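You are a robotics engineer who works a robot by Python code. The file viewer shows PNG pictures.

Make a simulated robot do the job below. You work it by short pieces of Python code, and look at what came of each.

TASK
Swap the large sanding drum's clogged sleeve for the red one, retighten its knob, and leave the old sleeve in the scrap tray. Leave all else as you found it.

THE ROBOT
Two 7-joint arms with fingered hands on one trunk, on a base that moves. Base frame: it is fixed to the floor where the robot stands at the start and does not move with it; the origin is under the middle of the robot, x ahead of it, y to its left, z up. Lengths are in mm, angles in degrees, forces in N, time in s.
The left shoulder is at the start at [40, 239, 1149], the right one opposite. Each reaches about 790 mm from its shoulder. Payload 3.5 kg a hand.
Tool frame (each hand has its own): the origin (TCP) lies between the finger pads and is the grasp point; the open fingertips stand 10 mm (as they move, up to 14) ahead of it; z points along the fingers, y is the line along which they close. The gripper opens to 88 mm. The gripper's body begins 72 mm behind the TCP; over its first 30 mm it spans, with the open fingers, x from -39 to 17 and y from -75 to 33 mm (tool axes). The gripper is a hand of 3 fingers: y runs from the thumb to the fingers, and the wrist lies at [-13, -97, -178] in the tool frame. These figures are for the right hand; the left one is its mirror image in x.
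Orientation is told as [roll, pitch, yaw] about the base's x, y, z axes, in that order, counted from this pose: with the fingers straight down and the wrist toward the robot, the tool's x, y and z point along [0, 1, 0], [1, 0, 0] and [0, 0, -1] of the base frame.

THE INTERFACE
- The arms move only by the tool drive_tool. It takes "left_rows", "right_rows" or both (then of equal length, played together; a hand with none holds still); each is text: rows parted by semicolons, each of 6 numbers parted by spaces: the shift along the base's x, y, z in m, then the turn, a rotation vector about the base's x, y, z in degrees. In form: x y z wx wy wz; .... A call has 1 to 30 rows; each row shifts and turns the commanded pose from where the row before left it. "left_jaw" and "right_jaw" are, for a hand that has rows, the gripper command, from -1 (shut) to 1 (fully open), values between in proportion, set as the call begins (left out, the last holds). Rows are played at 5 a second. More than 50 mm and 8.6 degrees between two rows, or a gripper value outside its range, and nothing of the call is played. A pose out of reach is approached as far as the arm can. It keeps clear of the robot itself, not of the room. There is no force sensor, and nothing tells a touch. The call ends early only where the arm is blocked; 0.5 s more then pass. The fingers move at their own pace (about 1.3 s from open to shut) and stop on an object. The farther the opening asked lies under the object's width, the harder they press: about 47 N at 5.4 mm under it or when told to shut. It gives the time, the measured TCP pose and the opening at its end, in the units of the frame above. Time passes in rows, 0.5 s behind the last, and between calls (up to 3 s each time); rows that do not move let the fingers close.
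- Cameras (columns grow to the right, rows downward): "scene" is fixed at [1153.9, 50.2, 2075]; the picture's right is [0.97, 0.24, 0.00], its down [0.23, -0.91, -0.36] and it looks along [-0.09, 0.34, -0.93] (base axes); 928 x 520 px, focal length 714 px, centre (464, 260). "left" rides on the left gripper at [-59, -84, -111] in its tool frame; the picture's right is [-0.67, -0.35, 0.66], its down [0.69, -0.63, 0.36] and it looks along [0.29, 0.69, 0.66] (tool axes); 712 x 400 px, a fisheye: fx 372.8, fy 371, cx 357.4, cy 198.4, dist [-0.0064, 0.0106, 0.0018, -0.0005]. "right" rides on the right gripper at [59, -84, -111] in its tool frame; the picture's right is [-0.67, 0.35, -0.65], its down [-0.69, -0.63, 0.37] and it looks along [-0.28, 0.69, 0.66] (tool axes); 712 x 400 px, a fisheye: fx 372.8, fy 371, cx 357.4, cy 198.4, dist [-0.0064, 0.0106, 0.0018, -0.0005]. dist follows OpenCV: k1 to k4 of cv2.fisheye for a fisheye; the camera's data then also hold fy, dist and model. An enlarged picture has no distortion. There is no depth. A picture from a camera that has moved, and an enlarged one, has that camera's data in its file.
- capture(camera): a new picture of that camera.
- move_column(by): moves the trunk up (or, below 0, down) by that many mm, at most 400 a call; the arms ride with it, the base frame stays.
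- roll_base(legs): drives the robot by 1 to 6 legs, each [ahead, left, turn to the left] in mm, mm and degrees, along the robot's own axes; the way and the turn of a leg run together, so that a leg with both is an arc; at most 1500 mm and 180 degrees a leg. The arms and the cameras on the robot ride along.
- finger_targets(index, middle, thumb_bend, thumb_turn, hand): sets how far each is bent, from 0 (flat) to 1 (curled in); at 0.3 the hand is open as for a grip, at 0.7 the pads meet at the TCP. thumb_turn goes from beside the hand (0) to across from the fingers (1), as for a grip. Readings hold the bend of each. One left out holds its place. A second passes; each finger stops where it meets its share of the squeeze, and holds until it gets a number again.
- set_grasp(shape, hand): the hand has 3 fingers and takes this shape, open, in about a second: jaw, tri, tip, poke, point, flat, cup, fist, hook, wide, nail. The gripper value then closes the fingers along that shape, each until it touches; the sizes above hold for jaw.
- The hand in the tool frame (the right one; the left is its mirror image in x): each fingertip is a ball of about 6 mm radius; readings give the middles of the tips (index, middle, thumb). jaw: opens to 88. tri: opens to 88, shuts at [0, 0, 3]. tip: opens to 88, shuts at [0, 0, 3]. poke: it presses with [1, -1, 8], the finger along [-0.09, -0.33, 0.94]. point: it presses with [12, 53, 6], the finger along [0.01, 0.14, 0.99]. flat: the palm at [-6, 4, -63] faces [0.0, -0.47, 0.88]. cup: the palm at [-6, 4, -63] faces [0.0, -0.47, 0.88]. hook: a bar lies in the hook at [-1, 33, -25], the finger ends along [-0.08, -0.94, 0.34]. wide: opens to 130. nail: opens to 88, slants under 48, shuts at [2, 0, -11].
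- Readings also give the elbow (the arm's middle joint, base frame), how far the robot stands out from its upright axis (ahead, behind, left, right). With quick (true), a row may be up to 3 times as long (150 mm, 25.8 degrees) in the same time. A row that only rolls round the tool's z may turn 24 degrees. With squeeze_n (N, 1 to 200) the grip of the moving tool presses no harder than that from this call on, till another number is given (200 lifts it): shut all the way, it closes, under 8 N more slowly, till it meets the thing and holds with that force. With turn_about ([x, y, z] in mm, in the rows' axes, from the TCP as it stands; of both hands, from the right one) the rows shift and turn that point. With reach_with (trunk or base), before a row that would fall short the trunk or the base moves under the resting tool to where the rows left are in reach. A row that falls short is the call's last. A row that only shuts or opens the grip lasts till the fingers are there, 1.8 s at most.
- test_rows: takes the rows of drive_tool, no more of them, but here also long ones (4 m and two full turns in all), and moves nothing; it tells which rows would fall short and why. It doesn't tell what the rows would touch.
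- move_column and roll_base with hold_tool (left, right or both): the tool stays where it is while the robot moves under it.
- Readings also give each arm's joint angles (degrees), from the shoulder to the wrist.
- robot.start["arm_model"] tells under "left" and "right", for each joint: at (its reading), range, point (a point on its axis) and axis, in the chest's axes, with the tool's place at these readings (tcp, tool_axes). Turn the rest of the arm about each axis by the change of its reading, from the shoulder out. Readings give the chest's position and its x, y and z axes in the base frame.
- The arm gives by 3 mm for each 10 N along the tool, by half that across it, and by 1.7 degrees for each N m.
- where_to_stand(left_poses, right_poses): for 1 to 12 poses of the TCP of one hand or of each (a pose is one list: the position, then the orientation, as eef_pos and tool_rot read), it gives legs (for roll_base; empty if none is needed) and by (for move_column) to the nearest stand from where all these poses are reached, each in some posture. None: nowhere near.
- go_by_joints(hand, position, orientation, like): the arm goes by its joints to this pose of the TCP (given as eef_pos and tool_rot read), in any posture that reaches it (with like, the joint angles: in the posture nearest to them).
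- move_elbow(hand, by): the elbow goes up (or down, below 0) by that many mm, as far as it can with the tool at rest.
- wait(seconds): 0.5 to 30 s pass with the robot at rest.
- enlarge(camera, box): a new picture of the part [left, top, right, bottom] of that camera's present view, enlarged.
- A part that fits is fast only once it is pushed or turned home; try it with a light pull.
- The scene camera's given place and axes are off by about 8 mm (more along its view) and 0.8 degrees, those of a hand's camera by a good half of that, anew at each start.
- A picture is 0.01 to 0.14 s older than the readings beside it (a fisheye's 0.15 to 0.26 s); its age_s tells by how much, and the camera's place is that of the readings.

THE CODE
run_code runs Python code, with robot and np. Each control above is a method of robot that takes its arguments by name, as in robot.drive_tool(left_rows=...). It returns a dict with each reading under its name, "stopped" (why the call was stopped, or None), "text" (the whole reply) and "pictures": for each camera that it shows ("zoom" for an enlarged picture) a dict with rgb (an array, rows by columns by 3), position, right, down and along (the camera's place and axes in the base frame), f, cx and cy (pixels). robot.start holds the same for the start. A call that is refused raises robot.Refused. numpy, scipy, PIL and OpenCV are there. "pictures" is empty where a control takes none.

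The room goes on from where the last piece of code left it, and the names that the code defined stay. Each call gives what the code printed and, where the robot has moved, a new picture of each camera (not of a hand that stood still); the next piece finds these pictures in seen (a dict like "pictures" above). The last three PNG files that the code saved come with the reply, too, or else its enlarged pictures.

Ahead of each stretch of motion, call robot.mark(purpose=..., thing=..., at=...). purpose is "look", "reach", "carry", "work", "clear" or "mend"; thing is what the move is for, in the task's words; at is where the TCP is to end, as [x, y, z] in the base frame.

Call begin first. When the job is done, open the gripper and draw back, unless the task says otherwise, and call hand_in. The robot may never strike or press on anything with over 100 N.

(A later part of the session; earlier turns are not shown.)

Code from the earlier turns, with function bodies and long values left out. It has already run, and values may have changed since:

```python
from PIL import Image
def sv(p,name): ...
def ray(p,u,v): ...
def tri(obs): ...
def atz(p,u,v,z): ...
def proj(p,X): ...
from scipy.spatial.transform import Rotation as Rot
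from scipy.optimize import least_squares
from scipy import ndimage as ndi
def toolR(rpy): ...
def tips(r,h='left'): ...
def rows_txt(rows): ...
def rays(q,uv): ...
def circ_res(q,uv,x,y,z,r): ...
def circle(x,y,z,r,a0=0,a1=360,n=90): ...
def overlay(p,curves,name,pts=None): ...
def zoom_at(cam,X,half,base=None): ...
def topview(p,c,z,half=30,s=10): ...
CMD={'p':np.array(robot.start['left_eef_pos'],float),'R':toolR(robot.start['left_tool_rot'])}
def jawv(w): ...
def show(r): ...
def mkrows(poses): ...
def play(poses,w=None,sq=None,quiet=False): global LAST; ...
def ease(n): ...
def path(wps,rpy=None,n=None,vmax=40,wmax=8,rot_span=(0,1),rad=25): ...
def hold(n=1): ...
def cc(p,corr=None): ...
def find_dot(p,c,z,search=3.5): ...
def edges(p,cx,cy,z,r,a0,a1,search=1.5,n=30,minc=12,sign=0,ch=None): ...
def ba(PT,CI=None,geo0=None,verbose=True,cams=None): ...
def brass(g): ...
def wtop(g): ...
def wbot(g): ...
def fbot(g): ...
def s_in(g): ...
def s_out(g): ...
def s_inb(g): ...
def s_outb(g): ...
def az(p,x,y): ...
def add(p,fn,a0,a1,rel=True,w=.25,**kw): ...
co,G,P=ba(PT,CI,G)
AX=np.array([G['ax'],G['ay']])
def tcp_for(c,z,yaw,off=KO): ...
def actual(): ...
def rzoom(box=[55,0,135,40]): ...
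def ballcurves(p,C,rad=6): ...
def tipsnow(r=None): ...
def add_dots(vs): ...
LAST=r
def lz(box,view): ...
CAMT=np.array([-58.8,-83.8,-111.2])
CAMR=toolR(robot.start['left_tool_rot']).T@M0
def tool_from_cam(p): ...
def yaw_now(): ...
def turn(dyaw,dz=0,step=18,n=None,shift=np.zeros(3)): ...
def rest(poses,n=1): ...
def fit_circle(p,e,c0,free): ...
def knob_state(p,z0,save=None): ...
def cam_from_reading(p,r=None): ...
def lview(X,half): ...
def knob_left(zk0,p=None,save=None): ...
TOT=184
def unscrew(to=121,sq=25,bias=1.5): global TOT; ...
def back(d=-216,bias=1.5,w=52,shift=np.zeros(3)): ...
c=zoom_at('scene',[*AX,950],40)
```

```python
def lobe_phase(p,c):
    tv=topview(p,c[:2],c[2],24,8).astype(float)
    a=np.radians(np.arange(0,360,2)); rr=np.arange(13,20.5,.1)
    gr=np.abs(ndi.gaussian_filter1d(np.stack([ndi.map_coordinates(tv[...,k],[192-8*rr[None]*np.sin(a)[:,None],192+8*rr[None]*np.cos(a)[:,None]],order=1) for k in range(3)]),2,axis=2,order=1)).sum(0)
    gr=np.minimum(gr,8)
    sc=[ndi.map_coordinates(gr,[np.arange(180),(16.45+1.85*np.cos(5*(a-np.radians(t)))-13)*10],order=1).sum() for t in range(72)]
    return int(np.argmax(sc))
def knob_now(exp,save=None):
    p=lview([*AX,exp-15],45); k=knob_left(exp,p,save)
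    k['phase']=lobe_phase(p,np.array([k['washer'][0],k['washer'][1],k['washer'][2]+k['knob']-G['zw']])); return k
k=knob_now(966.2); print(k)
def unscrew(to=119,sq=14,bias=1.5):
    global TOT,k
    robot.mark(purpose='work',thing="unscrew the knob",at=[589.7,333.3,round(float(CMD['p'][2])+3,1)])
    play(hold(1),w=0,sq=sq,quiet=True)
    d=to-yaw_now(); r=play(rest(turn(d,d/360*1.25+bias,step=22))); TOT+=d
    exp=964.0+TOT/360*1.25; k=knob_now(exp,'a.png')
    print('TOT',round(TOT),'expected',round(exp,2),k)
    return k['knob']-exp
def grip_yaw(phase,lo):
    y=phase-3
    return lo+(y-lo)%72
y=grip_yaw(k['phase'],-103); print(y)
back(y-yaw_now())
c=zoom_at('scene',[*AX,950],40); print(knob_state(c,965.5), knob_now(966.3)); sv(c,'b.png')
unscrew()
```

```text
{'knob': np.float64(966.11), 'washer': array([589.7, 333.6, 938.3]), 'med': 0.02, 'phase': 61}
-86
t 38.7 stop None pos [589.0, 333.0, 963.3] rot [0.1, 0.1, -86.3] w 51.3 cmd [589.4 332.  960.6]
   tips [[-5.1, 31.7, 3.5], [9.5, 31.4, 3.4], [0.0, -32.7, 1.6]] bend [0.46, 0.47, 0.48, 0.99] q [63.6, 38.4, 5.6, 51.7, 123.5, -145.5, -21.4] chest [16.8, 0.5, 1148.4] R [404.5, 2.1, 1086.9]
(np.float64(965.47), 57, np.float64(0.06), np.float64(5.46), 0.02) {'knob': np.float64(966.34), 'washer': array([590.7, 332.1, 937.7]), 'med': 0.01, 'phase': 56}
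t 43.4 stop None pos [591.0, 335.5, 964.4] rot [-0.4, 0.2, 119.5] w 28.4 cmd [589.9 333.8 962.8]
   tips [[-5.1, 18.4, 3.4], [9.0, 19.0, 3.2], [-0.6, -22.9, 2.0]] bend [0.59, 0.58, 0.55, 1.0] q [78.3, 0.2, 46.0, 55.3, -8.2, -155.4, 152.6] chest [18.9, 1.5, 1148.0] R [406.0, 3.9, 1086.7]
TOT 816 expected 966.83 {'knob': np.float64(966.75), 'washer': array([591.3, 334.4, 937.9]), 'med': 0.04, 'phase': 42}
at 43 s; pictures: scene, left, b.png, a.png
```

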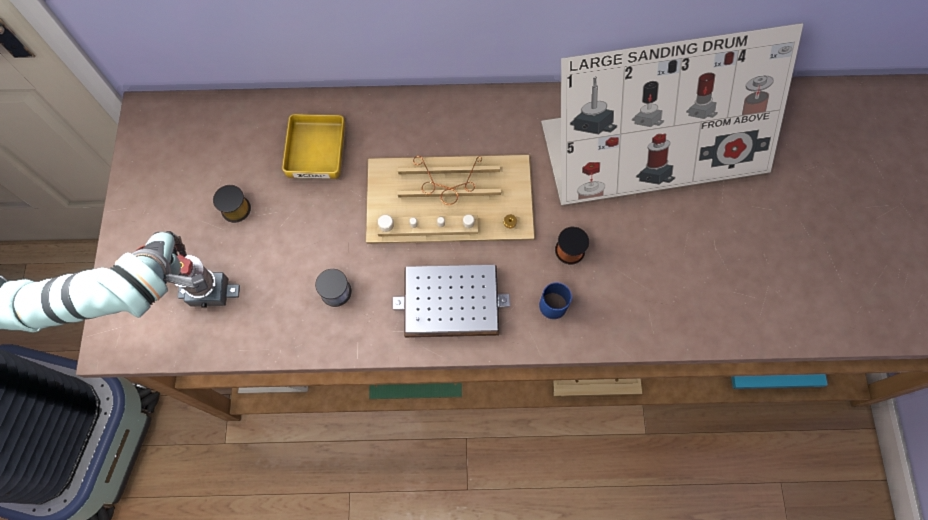

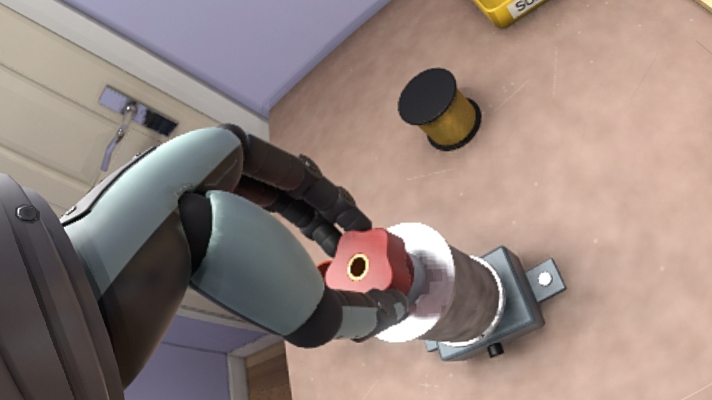

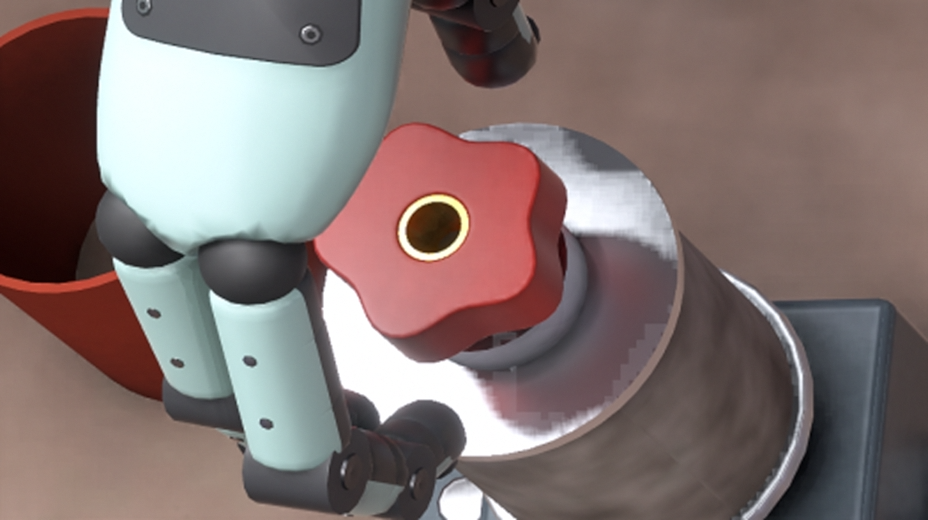

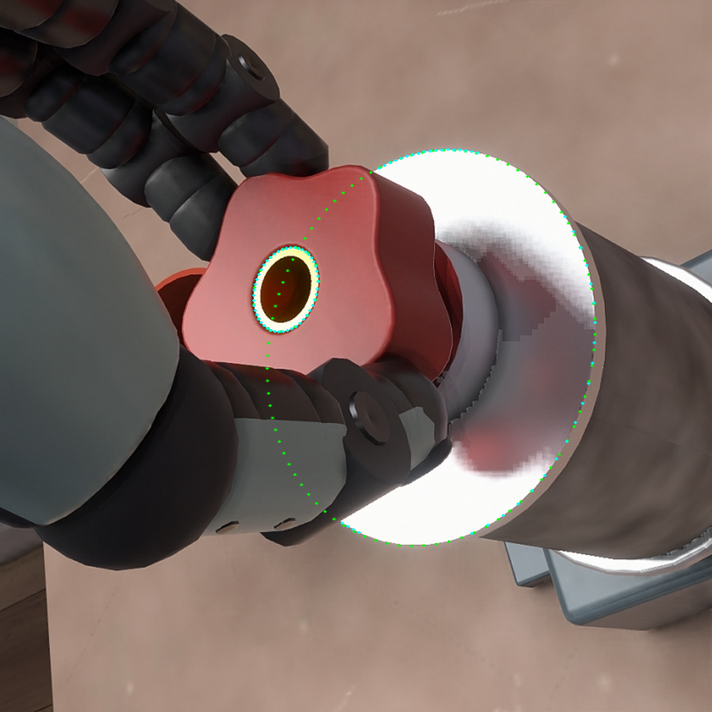

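```python
y=grip_yaw(k['phase'],-103); y=max(y,-101); print(y)
back(y-yaw_now(),bias=1.5)
c=zoom_at('scene',[*AX,950],40); print(knob_state(c,966.2)); sv(c,'b.png')
e=unscrew(bias=3)
```

```text
-33
t 48.3 stop None pos [588.9, 332.0, 964.0] rot [0.1, 0.0, -33.1] w 52.9 cmd [590.2 332.  961.3]
   tips [[-5.4, 32.0, 4.2], [8.8, 30.9, 3.4], [-0.1, -32.8, 3.0]] bend [0.46, 0.47, 0.46, 1.0] q [50.5, 24.5, 23.3, 85.8, 82.9, -131.8, 14.5] chest [16.7, 0.8, 1148.0] R [405.1, 3.1, 1087.1]
(np.float64(966.24), 44, np.float64(0.37), np.float64(5.86), 0.09)
t 52.4 stop None pos [590.6, 333.0, 965.4] rot [-0.3, -0.2, 119.1] w 27.0 cmd [589.9 333.8 964.8]
   tips [[-6.7, 19.0, 2.9], [8.8, 18.4, 2.9], [-2.5, -23.3, 2.9]] bend [0.58, 0.58, 0.56, 1.0] q [79.3, -0.7, 48.8, 55.1, -14.2, -151.9, 148.9] chest [18.4, 1.9, 1148.8] R [405.3, 2.8, 1087.3]
TOT 968 expected 967.36 {'knob': np.float64(967.28), 'washer': array([591. , 332.7, 937.2]), 'med': 0.02, 'phase': 49}
at 52 s; pictures: scene, b.png, a.png
```

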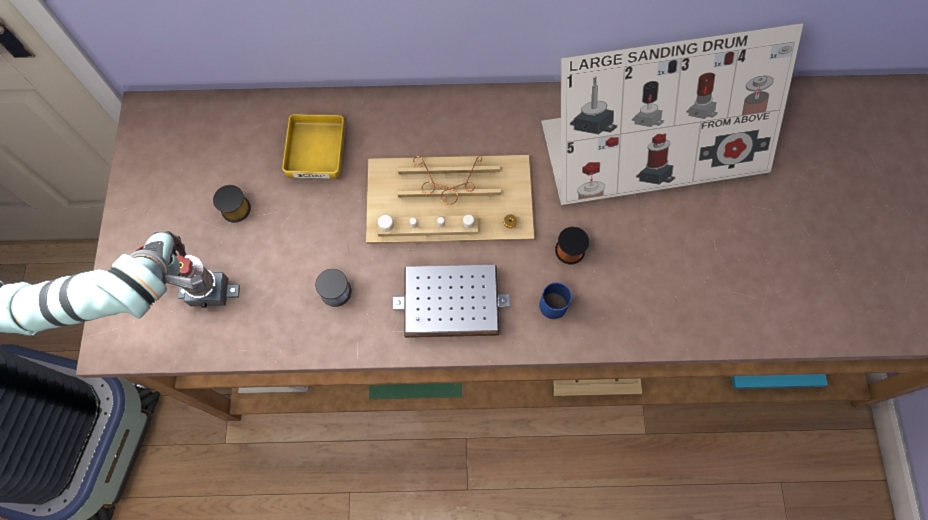

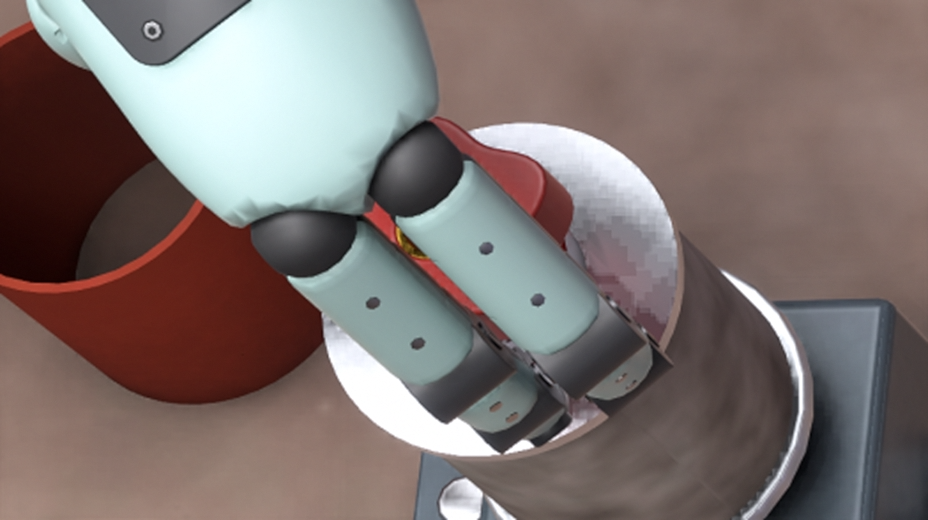

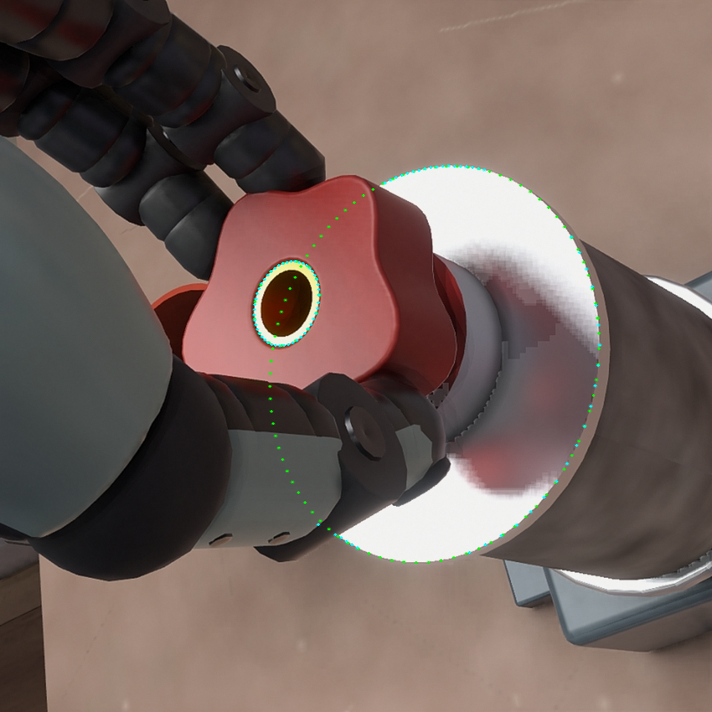

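```python
for i in range(2):
    y=max(grip_yaw(k['phase'],-112),-101); print('regrip',y)
    back(y-yaw_now(),bias=3)
    e=unscrew(bias=3)
    if e>0.6 or LAST['stopped']: break
```

```text
regrip -98
t 58.4 stop None pos [589.5, 333.0, 964.2] rot [-0.1, -0.1, -98.1] w 55.1 cmd [589.2 332.1 961.8]
   tips [[-5.0, 32.0, 4.1], [9.1, 32.1, 3.9], [-1.1, -32.9, 4.0]] bend [0.46, 0.46, 0.44, 0.99] q [69.9, 40.8, -4.4, 40.7, 132.9, -149.4, -31.2] chest [16.9, 1.1, 1147.4] R [405.1, 3.5, 1086.6]
t 62.9 stop None pos [590.8, 335.5, 966.7] rot [0.5, 0.2, 119.0] w 28.7 cmd [589.9 333.8 965.6]
   tips [[-5.6, 17.5, 2.8], [8.9, 18.3, 3.4], [-2.5, -24.2, 2.2]] bend [0.6, 0.59, 0.55, 1.0] q [77.8, 1.1, 43.8, 55.1, -2.1, -159.9, 156.0] chest [18.0, 1.1, 1147.4] R [406.6, 3.3, 1085.1]
TOT 1185 expected 968.11 {'knob': np.float64(967.81), 'washer': array([592.1, 334.2, 938.3]), 'med': 0.02, 'phase': 44}
regrip -101
t 68.9 stop None pos [587.7, 332.6, 966.0] rot [0.4, 0.0, -100.9] w 52.8 cmd [589.2 332.2 962.6]
   tips [[-4.5, 31.7, 2.9], [10.1, 32.3, 3.2], [-0.3, -33.0, 2.3]] bend [0.46, 0.47, 0.46, 0.99] q [71.2, 40.7, -6.1, 38.0, 134.0, -150.4, -34.1] chest [17.0, 2.2, 1148.9] R [404.1, 3.0, 1086.4]
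t 73.6 stop None pos [590.1, 335.0, 969.4] rot [-0.2, 0.5, 119.5] w 27.2 cmd [589.9 333.8 966.3]
   tips [[-6.5, 18.0, 3.7], [8.5, 18.5, 3.5], [-3.1, -22.9, 3.0]] bend [0.59, 0.6, 0.56, 0.99] q [77.9, 0.5, 44.4, 56.5, -3.4, -159.6, 155.5] chest [19.4, 2.2, 1146.7] R [406.3, 3.8, 1087.5]
TOT 1405 expected 968.88 {'knob': np.float64(968.67), 'washer': array([591.9, 334. , 939.7]), 'med': 0.03, 'phase': 48}
at 74 s; pictures: scene, a.png
```

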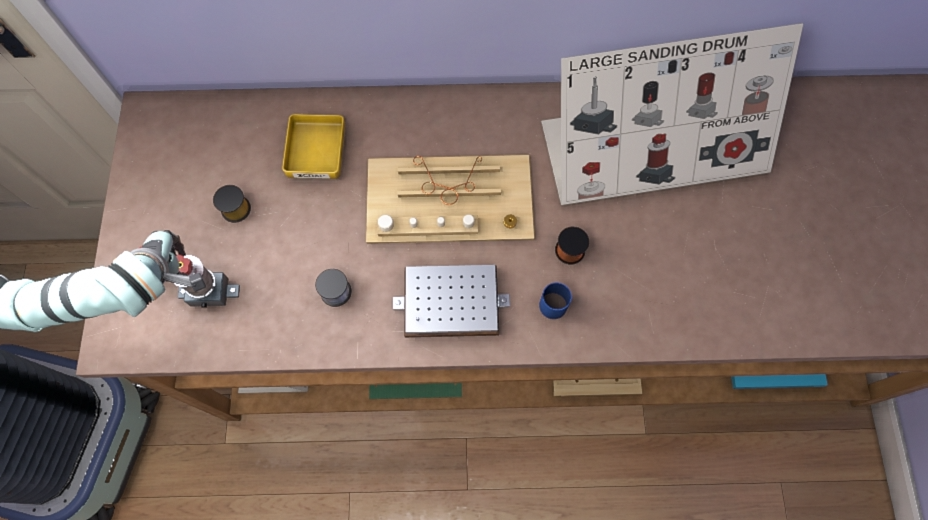

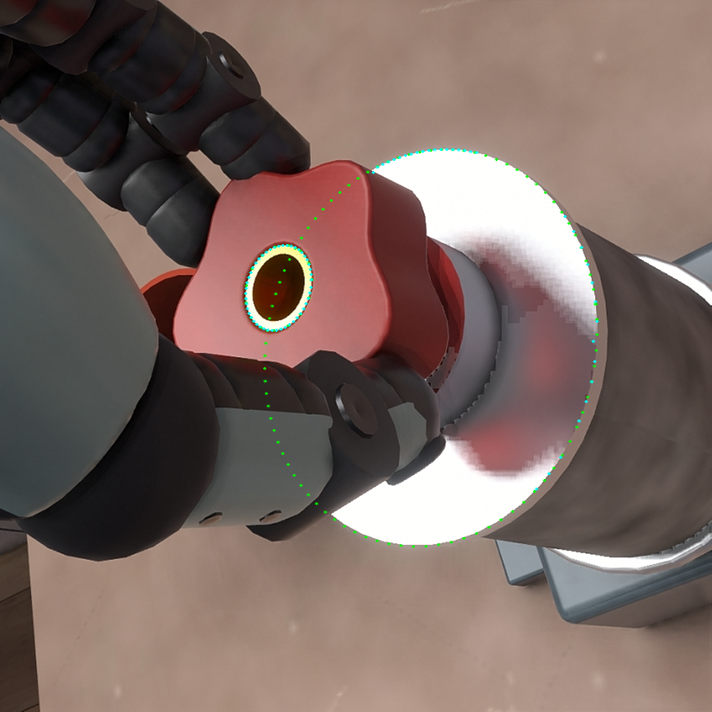

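```python
for i in range(2):
    y=max(grip_yaw(k['phase'],-112),-101); print('regrip',y)
    back(y-yaw_now(),bias=3)
    c=zoom_at('scene',[*AX,950],40); print(knob_state(c,963.3+TOT/360*1.25)); sv(c,'b.png')
    a=rzoom([55,0,135,30]); sv(a,'c.png')
    e=unscrew(bias=3)
    if e>0.4 or LAST['stopped']: break
```

```text
regrip -99
t 79.7 stop None pos [587.4, 333.0, 966.2] rot [0.0, -0.2, -98.8] w 51.5 cmd [589.2 332.1 963.3]
   tips [[-5.5, 31.6, 2.7], [9.2, 31.0, 3.1], [0.4, -33.0, 2.3]] bend [0.46, 0.47, 0.47, 0.99] q [70.0, 40.5, -3.9, 40.3, 133.5, -150.8, -30.8] chest [16.8, 1.4, 1149.0] R [405.5, 2.7, 1087.9]
(np.float64(968.15), 47, np.float64(0.07), np.float64(5.45), 0.02)
t 84.6 stop None pos [588.1, 334.2, 971.2] rot [0.4, 0.0, 119.1] w 27.9 cmd [589.9 333.8 967.1]
   tips [[-5.4, 17.0, 3.5], [10.1, 19.2, 2.3], [1.3, -22.0, 2.0]] bend [0.6, 0.58, 0.58, 1.0] q [78.6, 0.7, 45.2, 55.3, -4.4, -159.3, 154.9] chest [16.4, 0.8, 1146.8] R [404.6, 3.3, 1086.7]
TOT 1623 expected 969.64 {'knob': np.float64(971.0), 'washer': array([583.5, 332.3, 939.2]), 'med': 0.15, 'phase': 47}
at 85 s; pictures: scene, left, b.png, c.png, a.png
```

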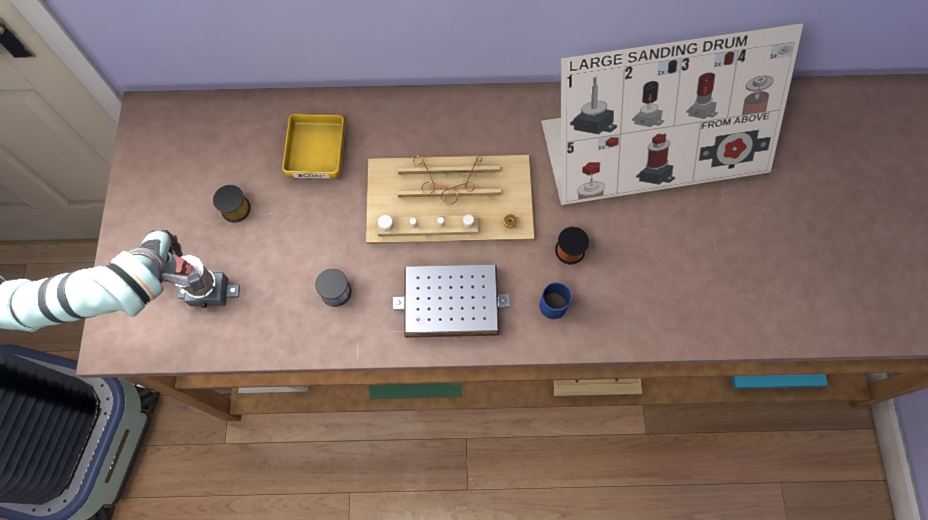

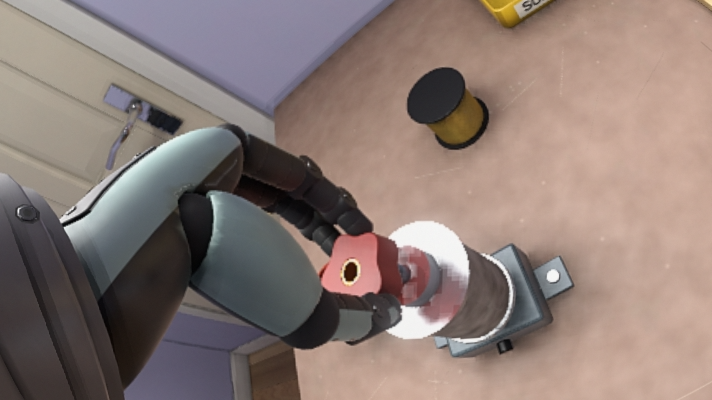

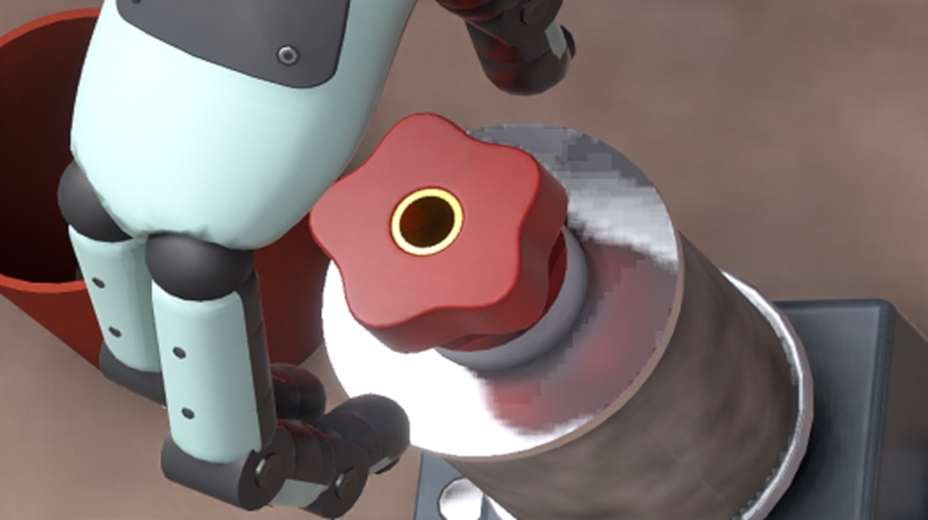

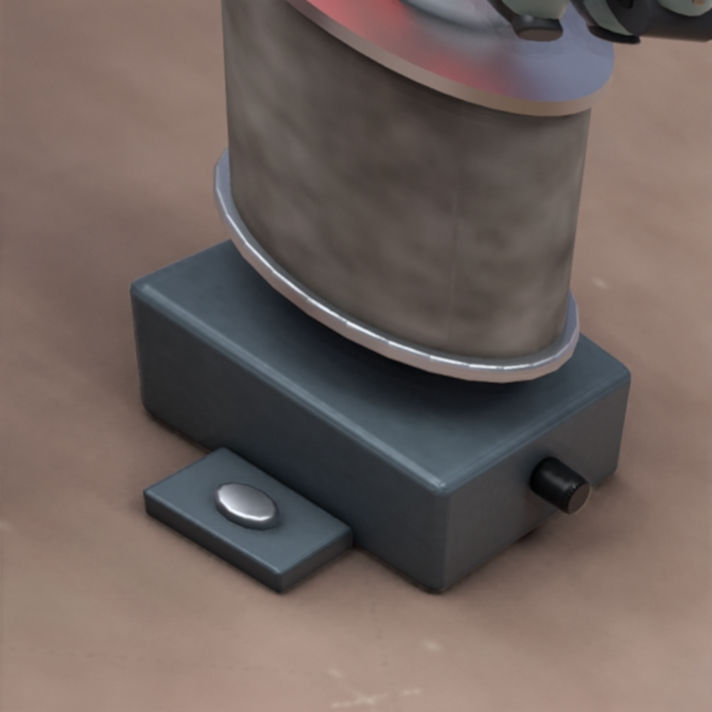

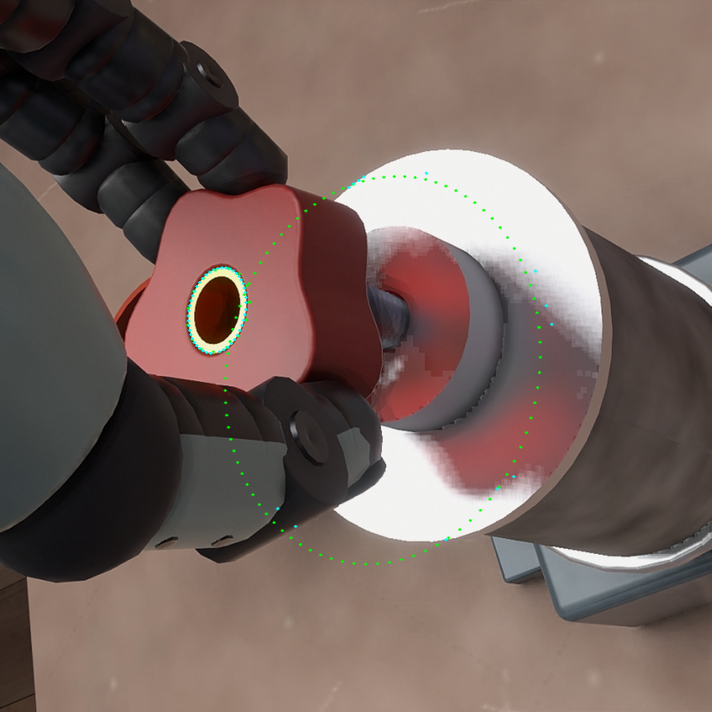

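```python
def curve_edges(p,C,Cout,search,ch=None,minc=4):
    q=cc(p); uv=proj(q,C); t=np.roll(uv,-1,0)-np.roll(uv,1,0); t/=np.linalg.norm(t,axis=1,keepdims=True)
    nn=np.stack([t[:,1],-t[:,0]],1); nn*=np.sign(((proj(q,Cout)-uv)*nn).sum(1))[:,None]
    im=p['rgb'].astype(np.float32); H,W=im.shape[:2]; I=[];E=[]
    for i in range(len(C)):
        L=max(2.5,search*q['f']/np.linalg.norm(C[i]-q['position'])); s=np.arange(-L-2,L+2.01,.25); pp=uv[i]+s[:,None]*nn[i]
        if pp.min()<2 or pp[:,0].max()>W-3 or pp[:,1].max()>H-3: continue
        pr=np.array([ndi.map_coordinates(im[...,c],pp.T[::-1],order=1) for c in range(3)])
        g=ndi.gaussian_filter1d(pr,4,axis=1,order=1)*4
        Gm=np.linalg.norm(g,axis=0) if ch is None else np.array(ch,float)@g
        Gm[:8]=0;Gm[-8:]=0; j=np.argmax(Gm)
        if Gm[j]<minc or j<=8 or j>=len(Gm)-9: continue
        I.append(i);E.append(pp[j])
    return np.array(I,int),np.array(E).reshape(-1,2),nn[I]
def place(x,Cl): return Rot.from_rotvec(np.radians([x[3],x[4],0])).apply(Rot.from_euler('z',x[5],degrees=True).apply(Cl))+x[:3]
_a=np.radians(np.arange(0,360,4.))
def star(d=0): r=KR[0]+KR[1]*np.cos(5*_a)+d; return np.stack([r*np.cos(_a),r*np.sin(_a),0*_a-KR[2]],1)
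KR=[16.55,1.85,.3]
def ring(r,z=0,n=48): a=np.linspace(0,2*np.pi,n,endpoint=False); return np.stack([r*np.cos(a),r*np.sin(a),z+0*a],1)
def fit_rigid(items,x0,searches=(1.5,1.,.6,.4),prior=None,save=None):
    """items: (picture, local curve, local curve a bit outside, channel weights, mask function or None)"""
    x=np.array(x0,float); x0=x.copy(); prior=np.array(prior if prior is not None else [10,10,10,20,20,20],float)
    for s in searches:
        ob=[]
        for p,Cl,Co,ch,mk in items:
            I,E,N=curve_edges(p,place(x,Cl),place(x,Co),s,ch)
            if mk is not None and len(I): m=mk(place(x,Cl)[I],E); I,E,N=I[m],E[m],N[m]
            if len(I): q=cc(p); ob.append((q,Cl[I],E,N,np.linalg.norm(x[:3]-q['position'])/q['f'],p))
        def f(y): return np.concatenate([((proj(q,place(y,Cl))-E)*N).sum(1)*sc for q,Cl,E,N,sc,_ in ob]+[(y-x0)/prior*.1])
        x=least_squares(f,x,loss='cauchy',f_scale=max(.08,s/6)).x
    r=np.abs(f(x)[:-6])
    if save:
        ims=[]
        for p in {id(i[0]):i[0] for i in items}.values():
            es=[o[2] for o in ob if o[5] is p]
            ims.append(overlay(p,[place(x,i[1]) for i in items if i[0] is p],save,np.vstack(es) if es else None))
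        H=max(i.shape[0] for i in ims); Image.fromarray(np.hstack([np.pad(i,((0,H-i.shape[0]),(0,0),(0,0))) for i in ims])).save(save)
    return x,dict(n=len(r),inl=int((r<.2).sum()),med=round(float(np.median(r)),3))
pk=lview([*AX,968],32); sv(pk,'b.png')
def find_bore(p,c):
    q=cc(p); uv=proj(q,c)[0]; im=p['rgb'].astype(float); yy,xx=np.mgrid[:im.shape[0],:im.shape[1]]; sc=q['f']/np.linalg.norm(c-q['position'])
    m=(np.hypot(xx-uv[0],yy-uv[1])<12*sc)&(im[...,2]<.30*im[...,0]+3)&((im[...,1]>.42*im[...,0])|(im[...,0]<110))&(im[...,2]<28)
    lab,n=ndi.label(ndi.binary_opening(ndi.binary_fill_holes(ndi.binary_closing(m,iterations=2)),iterations=3))
    big=lab==(np.argmax(np.bincount(lab.ravel())[1:])+1); return atz(q,xx[big].mean(),yy[big].mean(),c[2])
def knob_pose(pk,c,phase,tilts=((0,0),),extra=[],save='a.png'):
    c=find_bore(pk,np.array(c,float)); best=None
    items=[(pk,ring(5.45),ring(6),[.3,-1,0],None),(pk,star(),star(.5),None,None)]+extra
    for t in tilts:
        x,i=fit_rigid(items,[*c,*t,phase],(2,1.5,1,.6,.4))
        if best is None or i['inl']>best[1]['inl']: best=(x,i)
    return fit_rigid(items,best[0],(.5,.4),save=save)
xk,i=knob_pose(pk,[*AX,974],47,[(0,0),(0,-12),(8,-10),(-8,-10)]); print(xk.round(1),i)
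```

```text
[585.5 331.4 974.8   3.4  -6.7  40.3] {'n': 93, 'inl': 81, 'med': 0.071}
at 85 s; pictures: b.png, a.png
```

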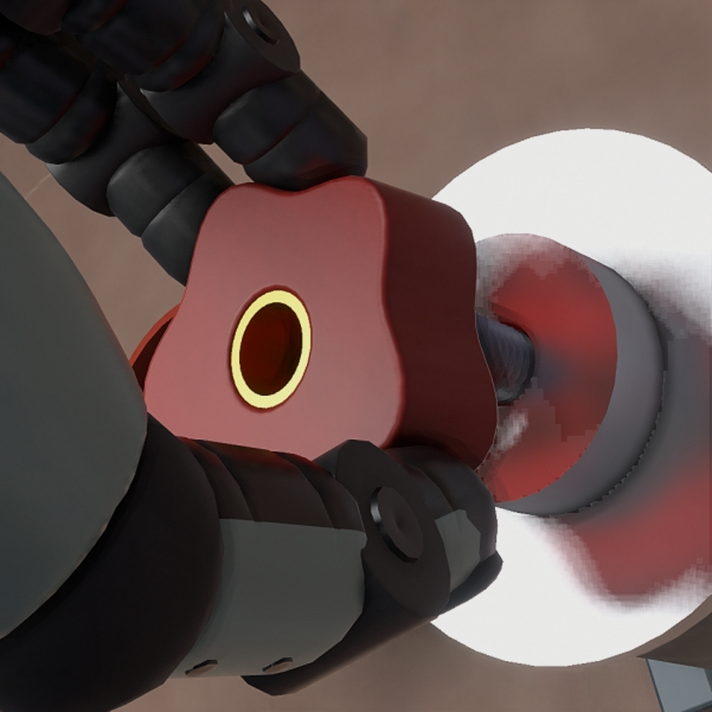

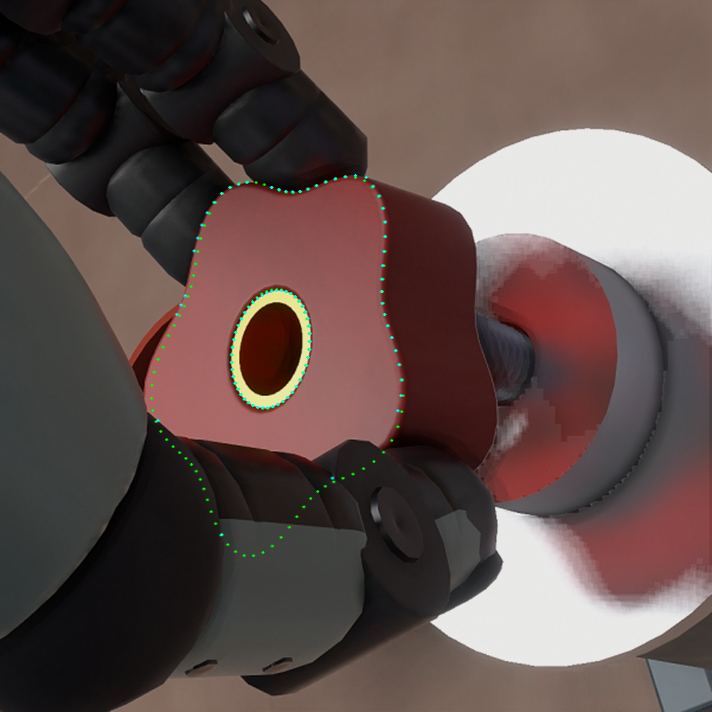

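```python
KP=np.array([465.,245.])
robot.mark(purpose='carry',thing="the knob, to the table",at=[465,245,836])
c0=CMD['p'].copy()
poses=rest(path([c0+[0,0,30],[500,265,975],[*KP,900],[*KP,848]],[0,0,-20],n=18,rot_span=(0.06,0.9),rad=35))
print(np.round(mkrows(poses),1))
try: r=play(poses)
except robot.Refused as ex:
    print(ex)
    r=play(rest(path([c0+[0,0,30],[500,265,975],[*KP,900],[*KP,848]],[0,0,-20],n=26,rot_span=(0.06,0.95),rad=35)))
pk=lview([*KP,850],32)
xk,i=knob_pose(pk,[*KP,855],45-139,[(0,0),(0,7),(7,0),(-7,0),(0,-7)]); print(xk.round(1),i)
def rview(X,half):
    z=zoom_at('right',X,half); return z
a=rview([*KP,845],45); sv(a,'b.png'); c=zoom_at('scene',[*AX,940],45); sv(c,'c.png')
```

```text
[[  0.    0.    8.5   0.    0.    0. ]
 [ -0.3  -0.2  10.5  -0.   -0.   -1.8]
 [ -6.3  -4.8   8.4  -0.   -0.   -7.6]
 [-11.2  -8.6  -1.8  -0.   -0.   -8.7]
 [-12.3  -9.4  -3.   -0.   -0.   -9.7]
 [-13.4 -10.2  -3.3  -0.    0.  -10.5]
 [-14.1 -10.8  -3.5  -0.    0.  -11.1]
 [-14.5 -11.   -4.6  -0.    0.  -11.6]
 [-13.8 -10.   -8.8  -0.    0.  -11.8]
 [-11.5  -7.7 -13.2  -0.    0.  -11.8]
 [ -8.6  -5.2 -15.9  -0.    0.  -11.6]
 [ -7.5  -4.3 -16.    0.    0.  -11.1]
 [ -6.1  -3.5 -15.6   0.    0.  -10.5]
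 [ -3.7  -2.1 -15.2   0.    0.   -9.7]
 [ -1.5  -0.8 -14.1   0.    0.   -8.7]
 [ -0.1  -0.1 -12.5   0.    0.   -2.8]
 [  0.    0.  -10.5   0.    0.    0. ]
 [  0.    0.   -8.5   0.    0.    0. ]
 [  0.    0.    0.    0.    0.    0. ]]
row 4 steps farther than a row can; nothing moved
t 90.9 stop None pos [464.6, 245.1, 852.7] rot [0.3, 0.1, -20.2] w 28.1 cmd [465. 245. 848.]
   tips [[-5.4, 16.0, 3.6], [9.0, 20.8, 2.1], [-0.2, -22.7, 2.1]] bend [0.61, 0.58, 0.55, 1.0] q [18.2, 24.6, 0.9, 121.1, 66.1, -110.0, 35.5] chest [14.8, 0.6, 1148.2] R [405.6, 1.9, 1087.9]
[ 465.2  250.8  856.2   -5.1    2.  -101. ] {'n': 90, 'inl': 81, 'med': 0.06}
at 91 s; pictures: scene, left, a.png, b.png, c.png
```

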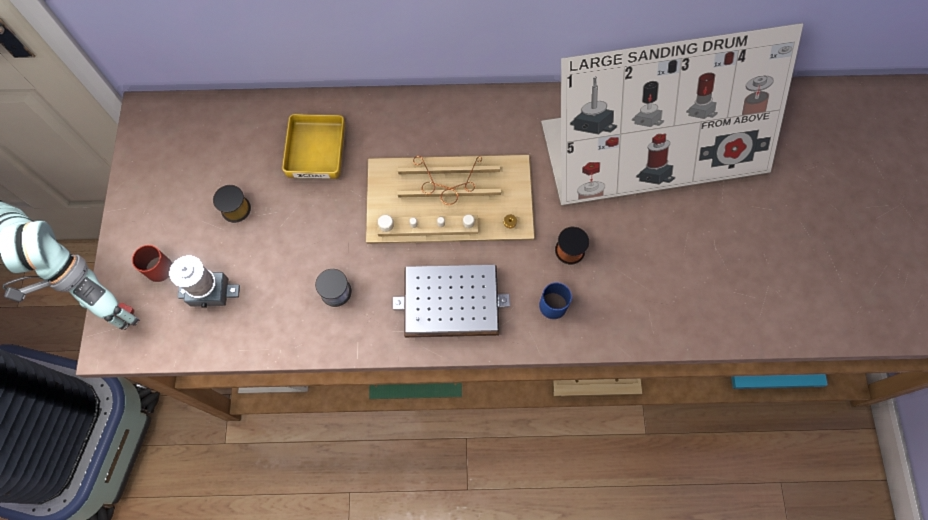

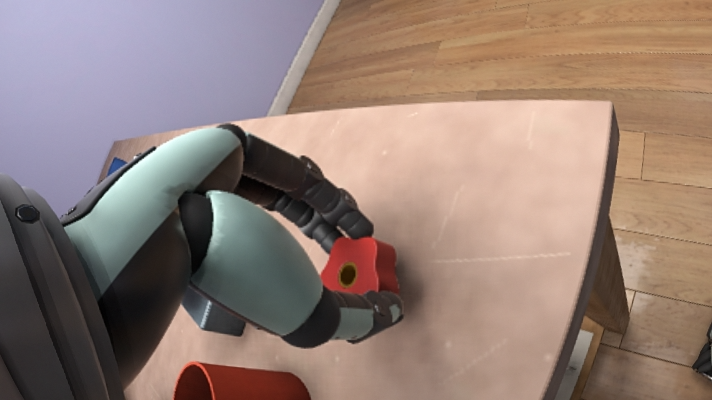

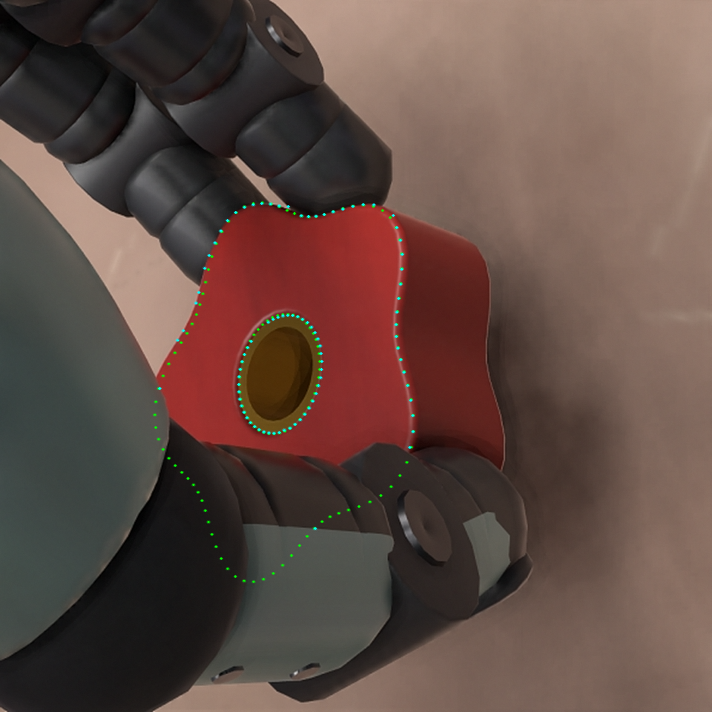

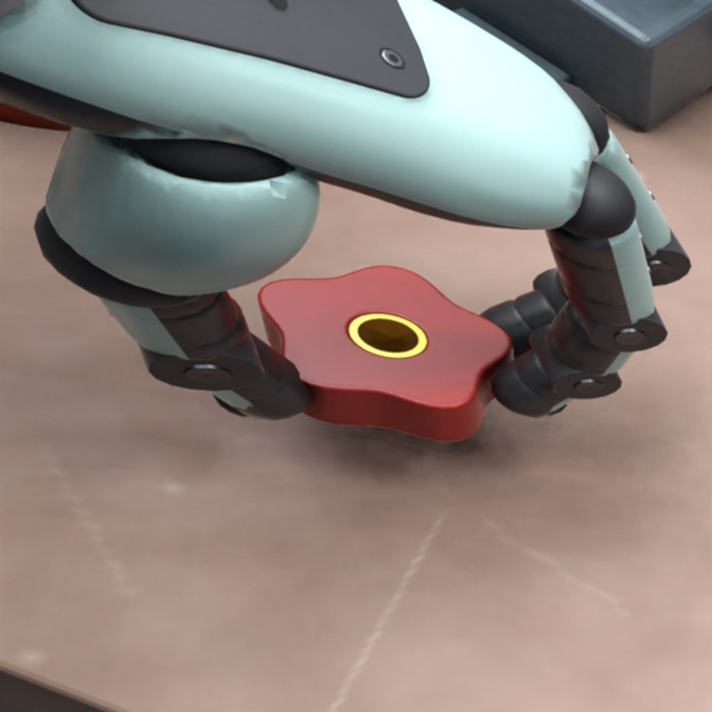

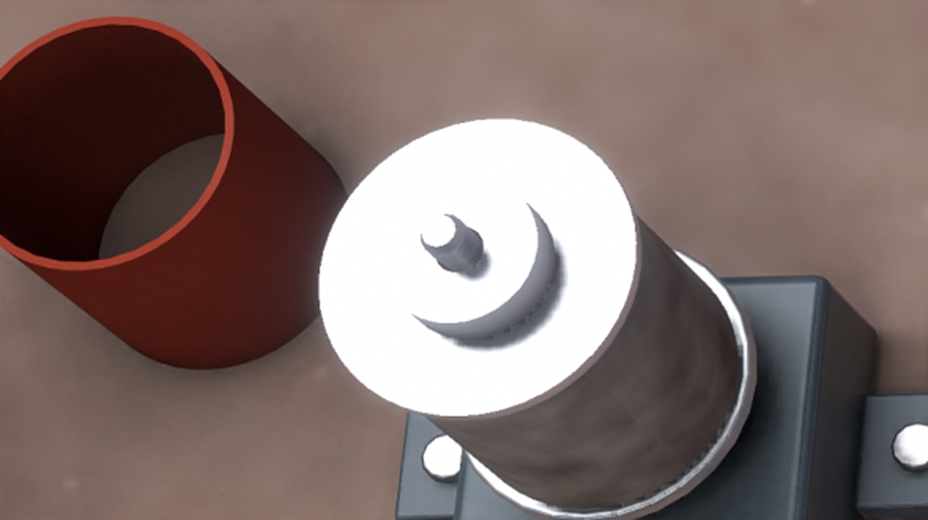

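```python
def onaxis(p,u,v):
    o,d=ray(cc(p),u,v); t=((AX-o[:2])@d[:2])/(d[:2]@d[:2]); X_=o+t*d; return X_.round(1)
print('stud top',onaxis(c,439,230))
for zb_,rb_ in [(945,13.5)]:
    cb=np.array([*AX,zb_,rb_]); a0=az(c,*AX)
    for s in (1.2,.6):
        e=edges(c,*cb,a0-70,a0+70,search=s,ch=[-.6,-.6,-.6]); cb,rms=fit_circle(c,e,cb,[2,3])
    print('boss top',cb,rms)
cw=np.array([*AX,937.9,28.2])
e=edges(c,*cw,0,350,search=1,ch=[-.6,-.6,-.6],n=60); print(fit_circle(c,e,cw,[0,1,3]),fit_circle(c,e,cw,[2,3]))
overlay(c,[circle(*cb),circle(*AX,954.5,2.7,n=12),circle(*AX,cb[2],4,n=16)],'a.png')
print(tri([(cc(a),388,335),(cc(pk),280,373)]))
```

```text
stud top [589.8 333.4 955.8]
boss top [589.74808176 333.25242717 946.19103203  13.93012337] 0.03396884741532986
(array([590.0647358 , 333.08522762, 937.9       ,  28.29046488]), 0.03204131571372978) (array([589.74808176, 333.25242717, 937.25195729,  28.30658473]), 0.03261800990889786)
(array([465.6, 251. , 855.8]), [0.3, 0.3])
at 91 s; pictures: a.png
```

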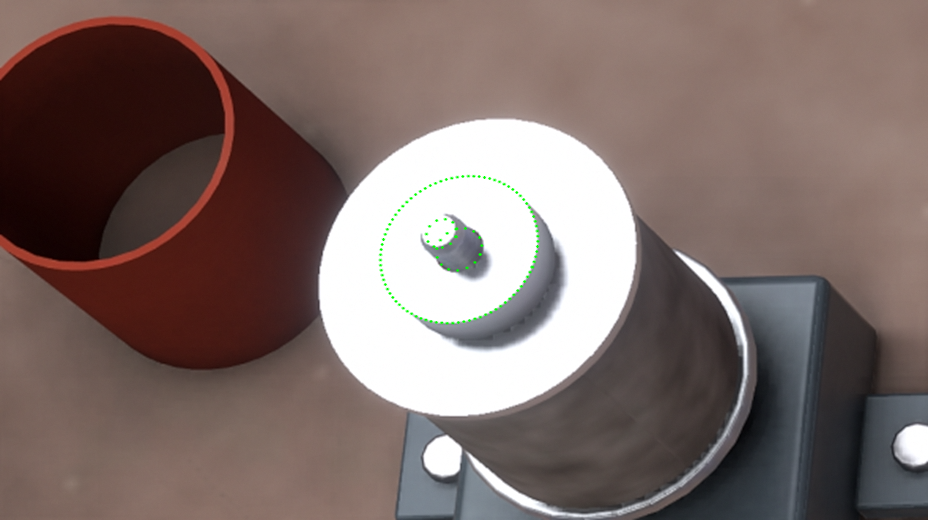

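```python
robot.mark(purpose='carry',thing="the knob, to the table",at=[465,245,835.5])
r=play(rest(path([CMD['p']+[0,0,-17.3]],n=3)))
pk=lview([465,250,839],32)
xk,i=knob_pose(pk,[465,250,839],-101,[(0,0),(-5,2)]); print(xk.round(1),i)
a=rview([*KP,835],40); sv(a,'b.png')
```

```text
t 92.2 stop None pos [462.8, 245.5, 835.8] rot [0.3, -0.1, -20.1] w 27.6 cmd [465.  245.  830.7]
   tips [[-5.4, 16.0, 3.6], [10.3, 19.2, 2.9], [-1.0, -21.7, 1.7]] bend [0.61, 0.58, 0.56, 1.0] q [16.2, 23.8, 0.1, 119.9, 62.9, -105.6, 32.0] chest [15.2, 0.4, 1147.6] R [405.3, 1.5, 1087.9]
[463.5 250.9 839.4  -3.1  -1.4 -99.6] {'n': 94, 'inl': 76, 'med': 0.078}
at 92 s; pictures: scene, left, a.png, b.png
```

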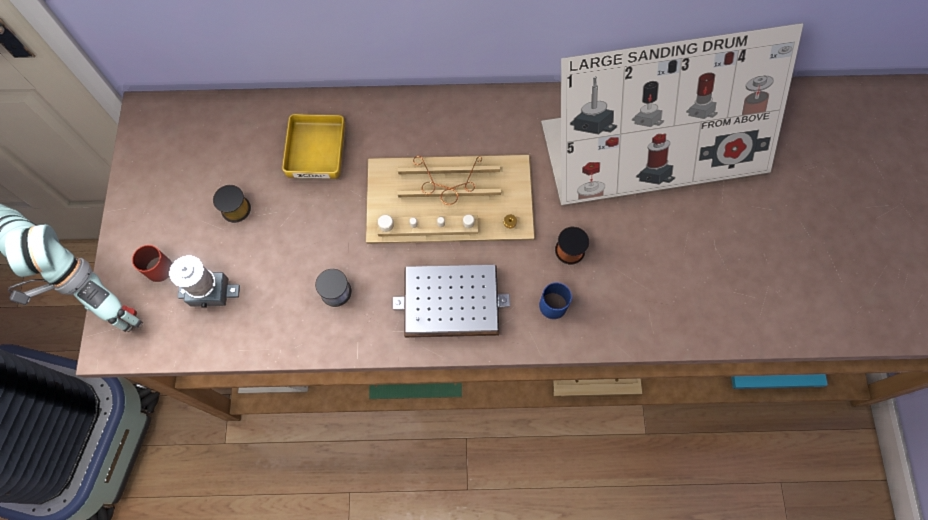

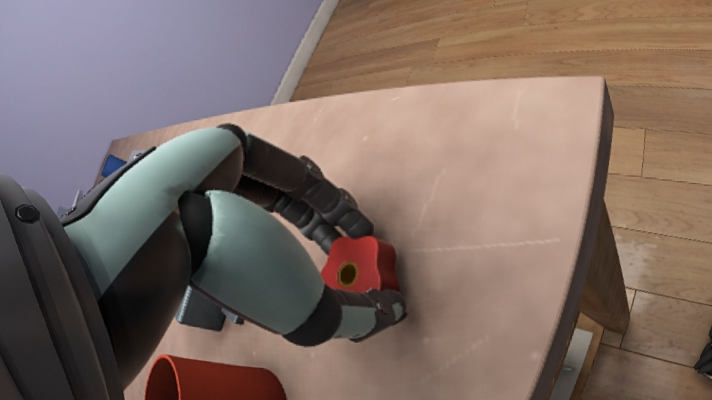

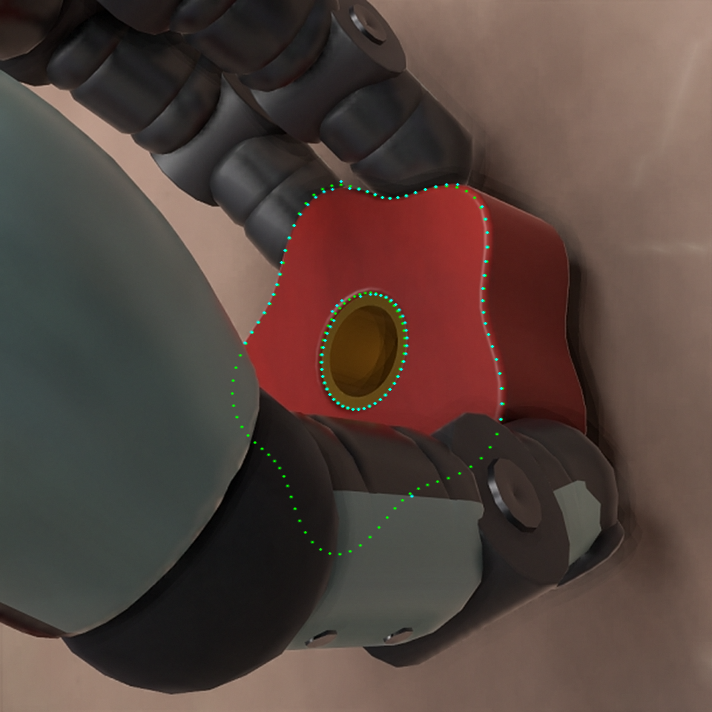

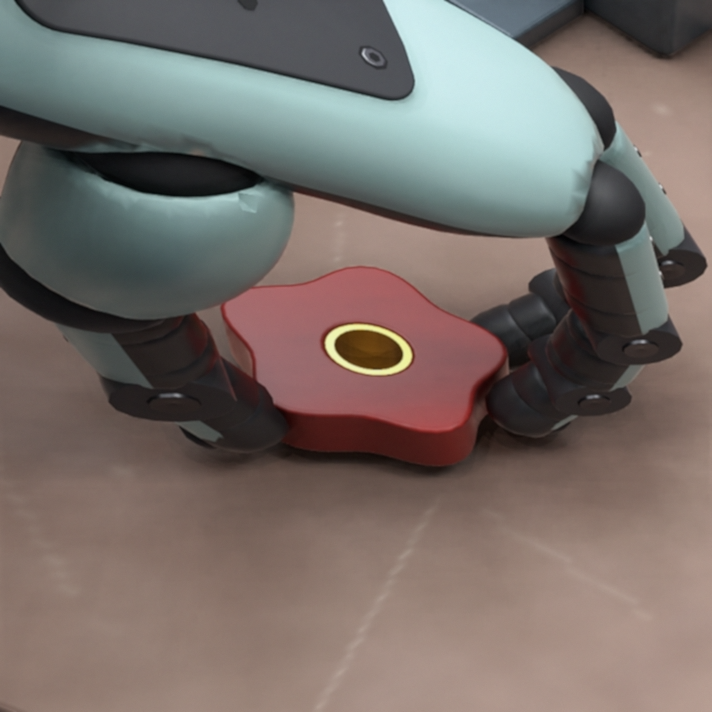

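```python
robot.mark(purpose='clear',thing="the knob",at=[465,245,880])
play(hold(1),w=48,quiet=True)
WO=np.array([1.0,0,0])
tg=tcp_for(AX,950.5,-20,WO); OFF=np.array([0.6,0.3,-3.2])
robot.mark(purpose='reach',thing="the washer",at=[float(v) for v in tcp_for(AX,947.3,-20,WO).round(1)])
r=play(rest(path([[465,245,900],[545,305,990],[tg[0]+.6,tg[1]+.3,990],tg+OFF],n=12,rad=30)))
print(tg)
pw=lview([*AX,945],45)
WASH=lambda p:[(p,ring(28.2,0,90),ring(29,0,90),None,None),(p,ring(13.9,9,60),ring(14.5,9,60),None,None)]
xw,i=fit_rigid(WASH(pw),[*AX,937.9,0,0,0],(2,1.5,1,.6,.4),prior=[10,10,10,.1,.1,.1],save='a.png'); print(xw.round(1),i)
a=rzoom([45,0,145,30]); sv(a,'b.png')
```

```text
t 96.6 stop None pos [590.9, 333.5, 952.4] rot [0.3, 0.1, -20.0] w 46.8 cmd [590.  332.6 947.3]
   tips [[-4.7, 29.9, 2.3], [10.1, 30.3, 3.1], [-0.5, -29.9, 2.0]] bend [0.49, 0.49, 0.5, 1.0] q [44.5, 34.0, 9.8, 90.4, 78.9, -115.3, 26.3] chest [16.1, 0.6, 1147.4] R [405.7, 2.0, 1087.9]
[589.40606162 332.31273454 950.5       ]
[ 5.898e+02  3.317e+02  9.389e+02  6.000e-01 -1.400e+00 -0.000e+00] {'n': 98, 'inl': 67, 'med': 0.06}
at 97 s; pictures: scene, left, a.png, b.png
```

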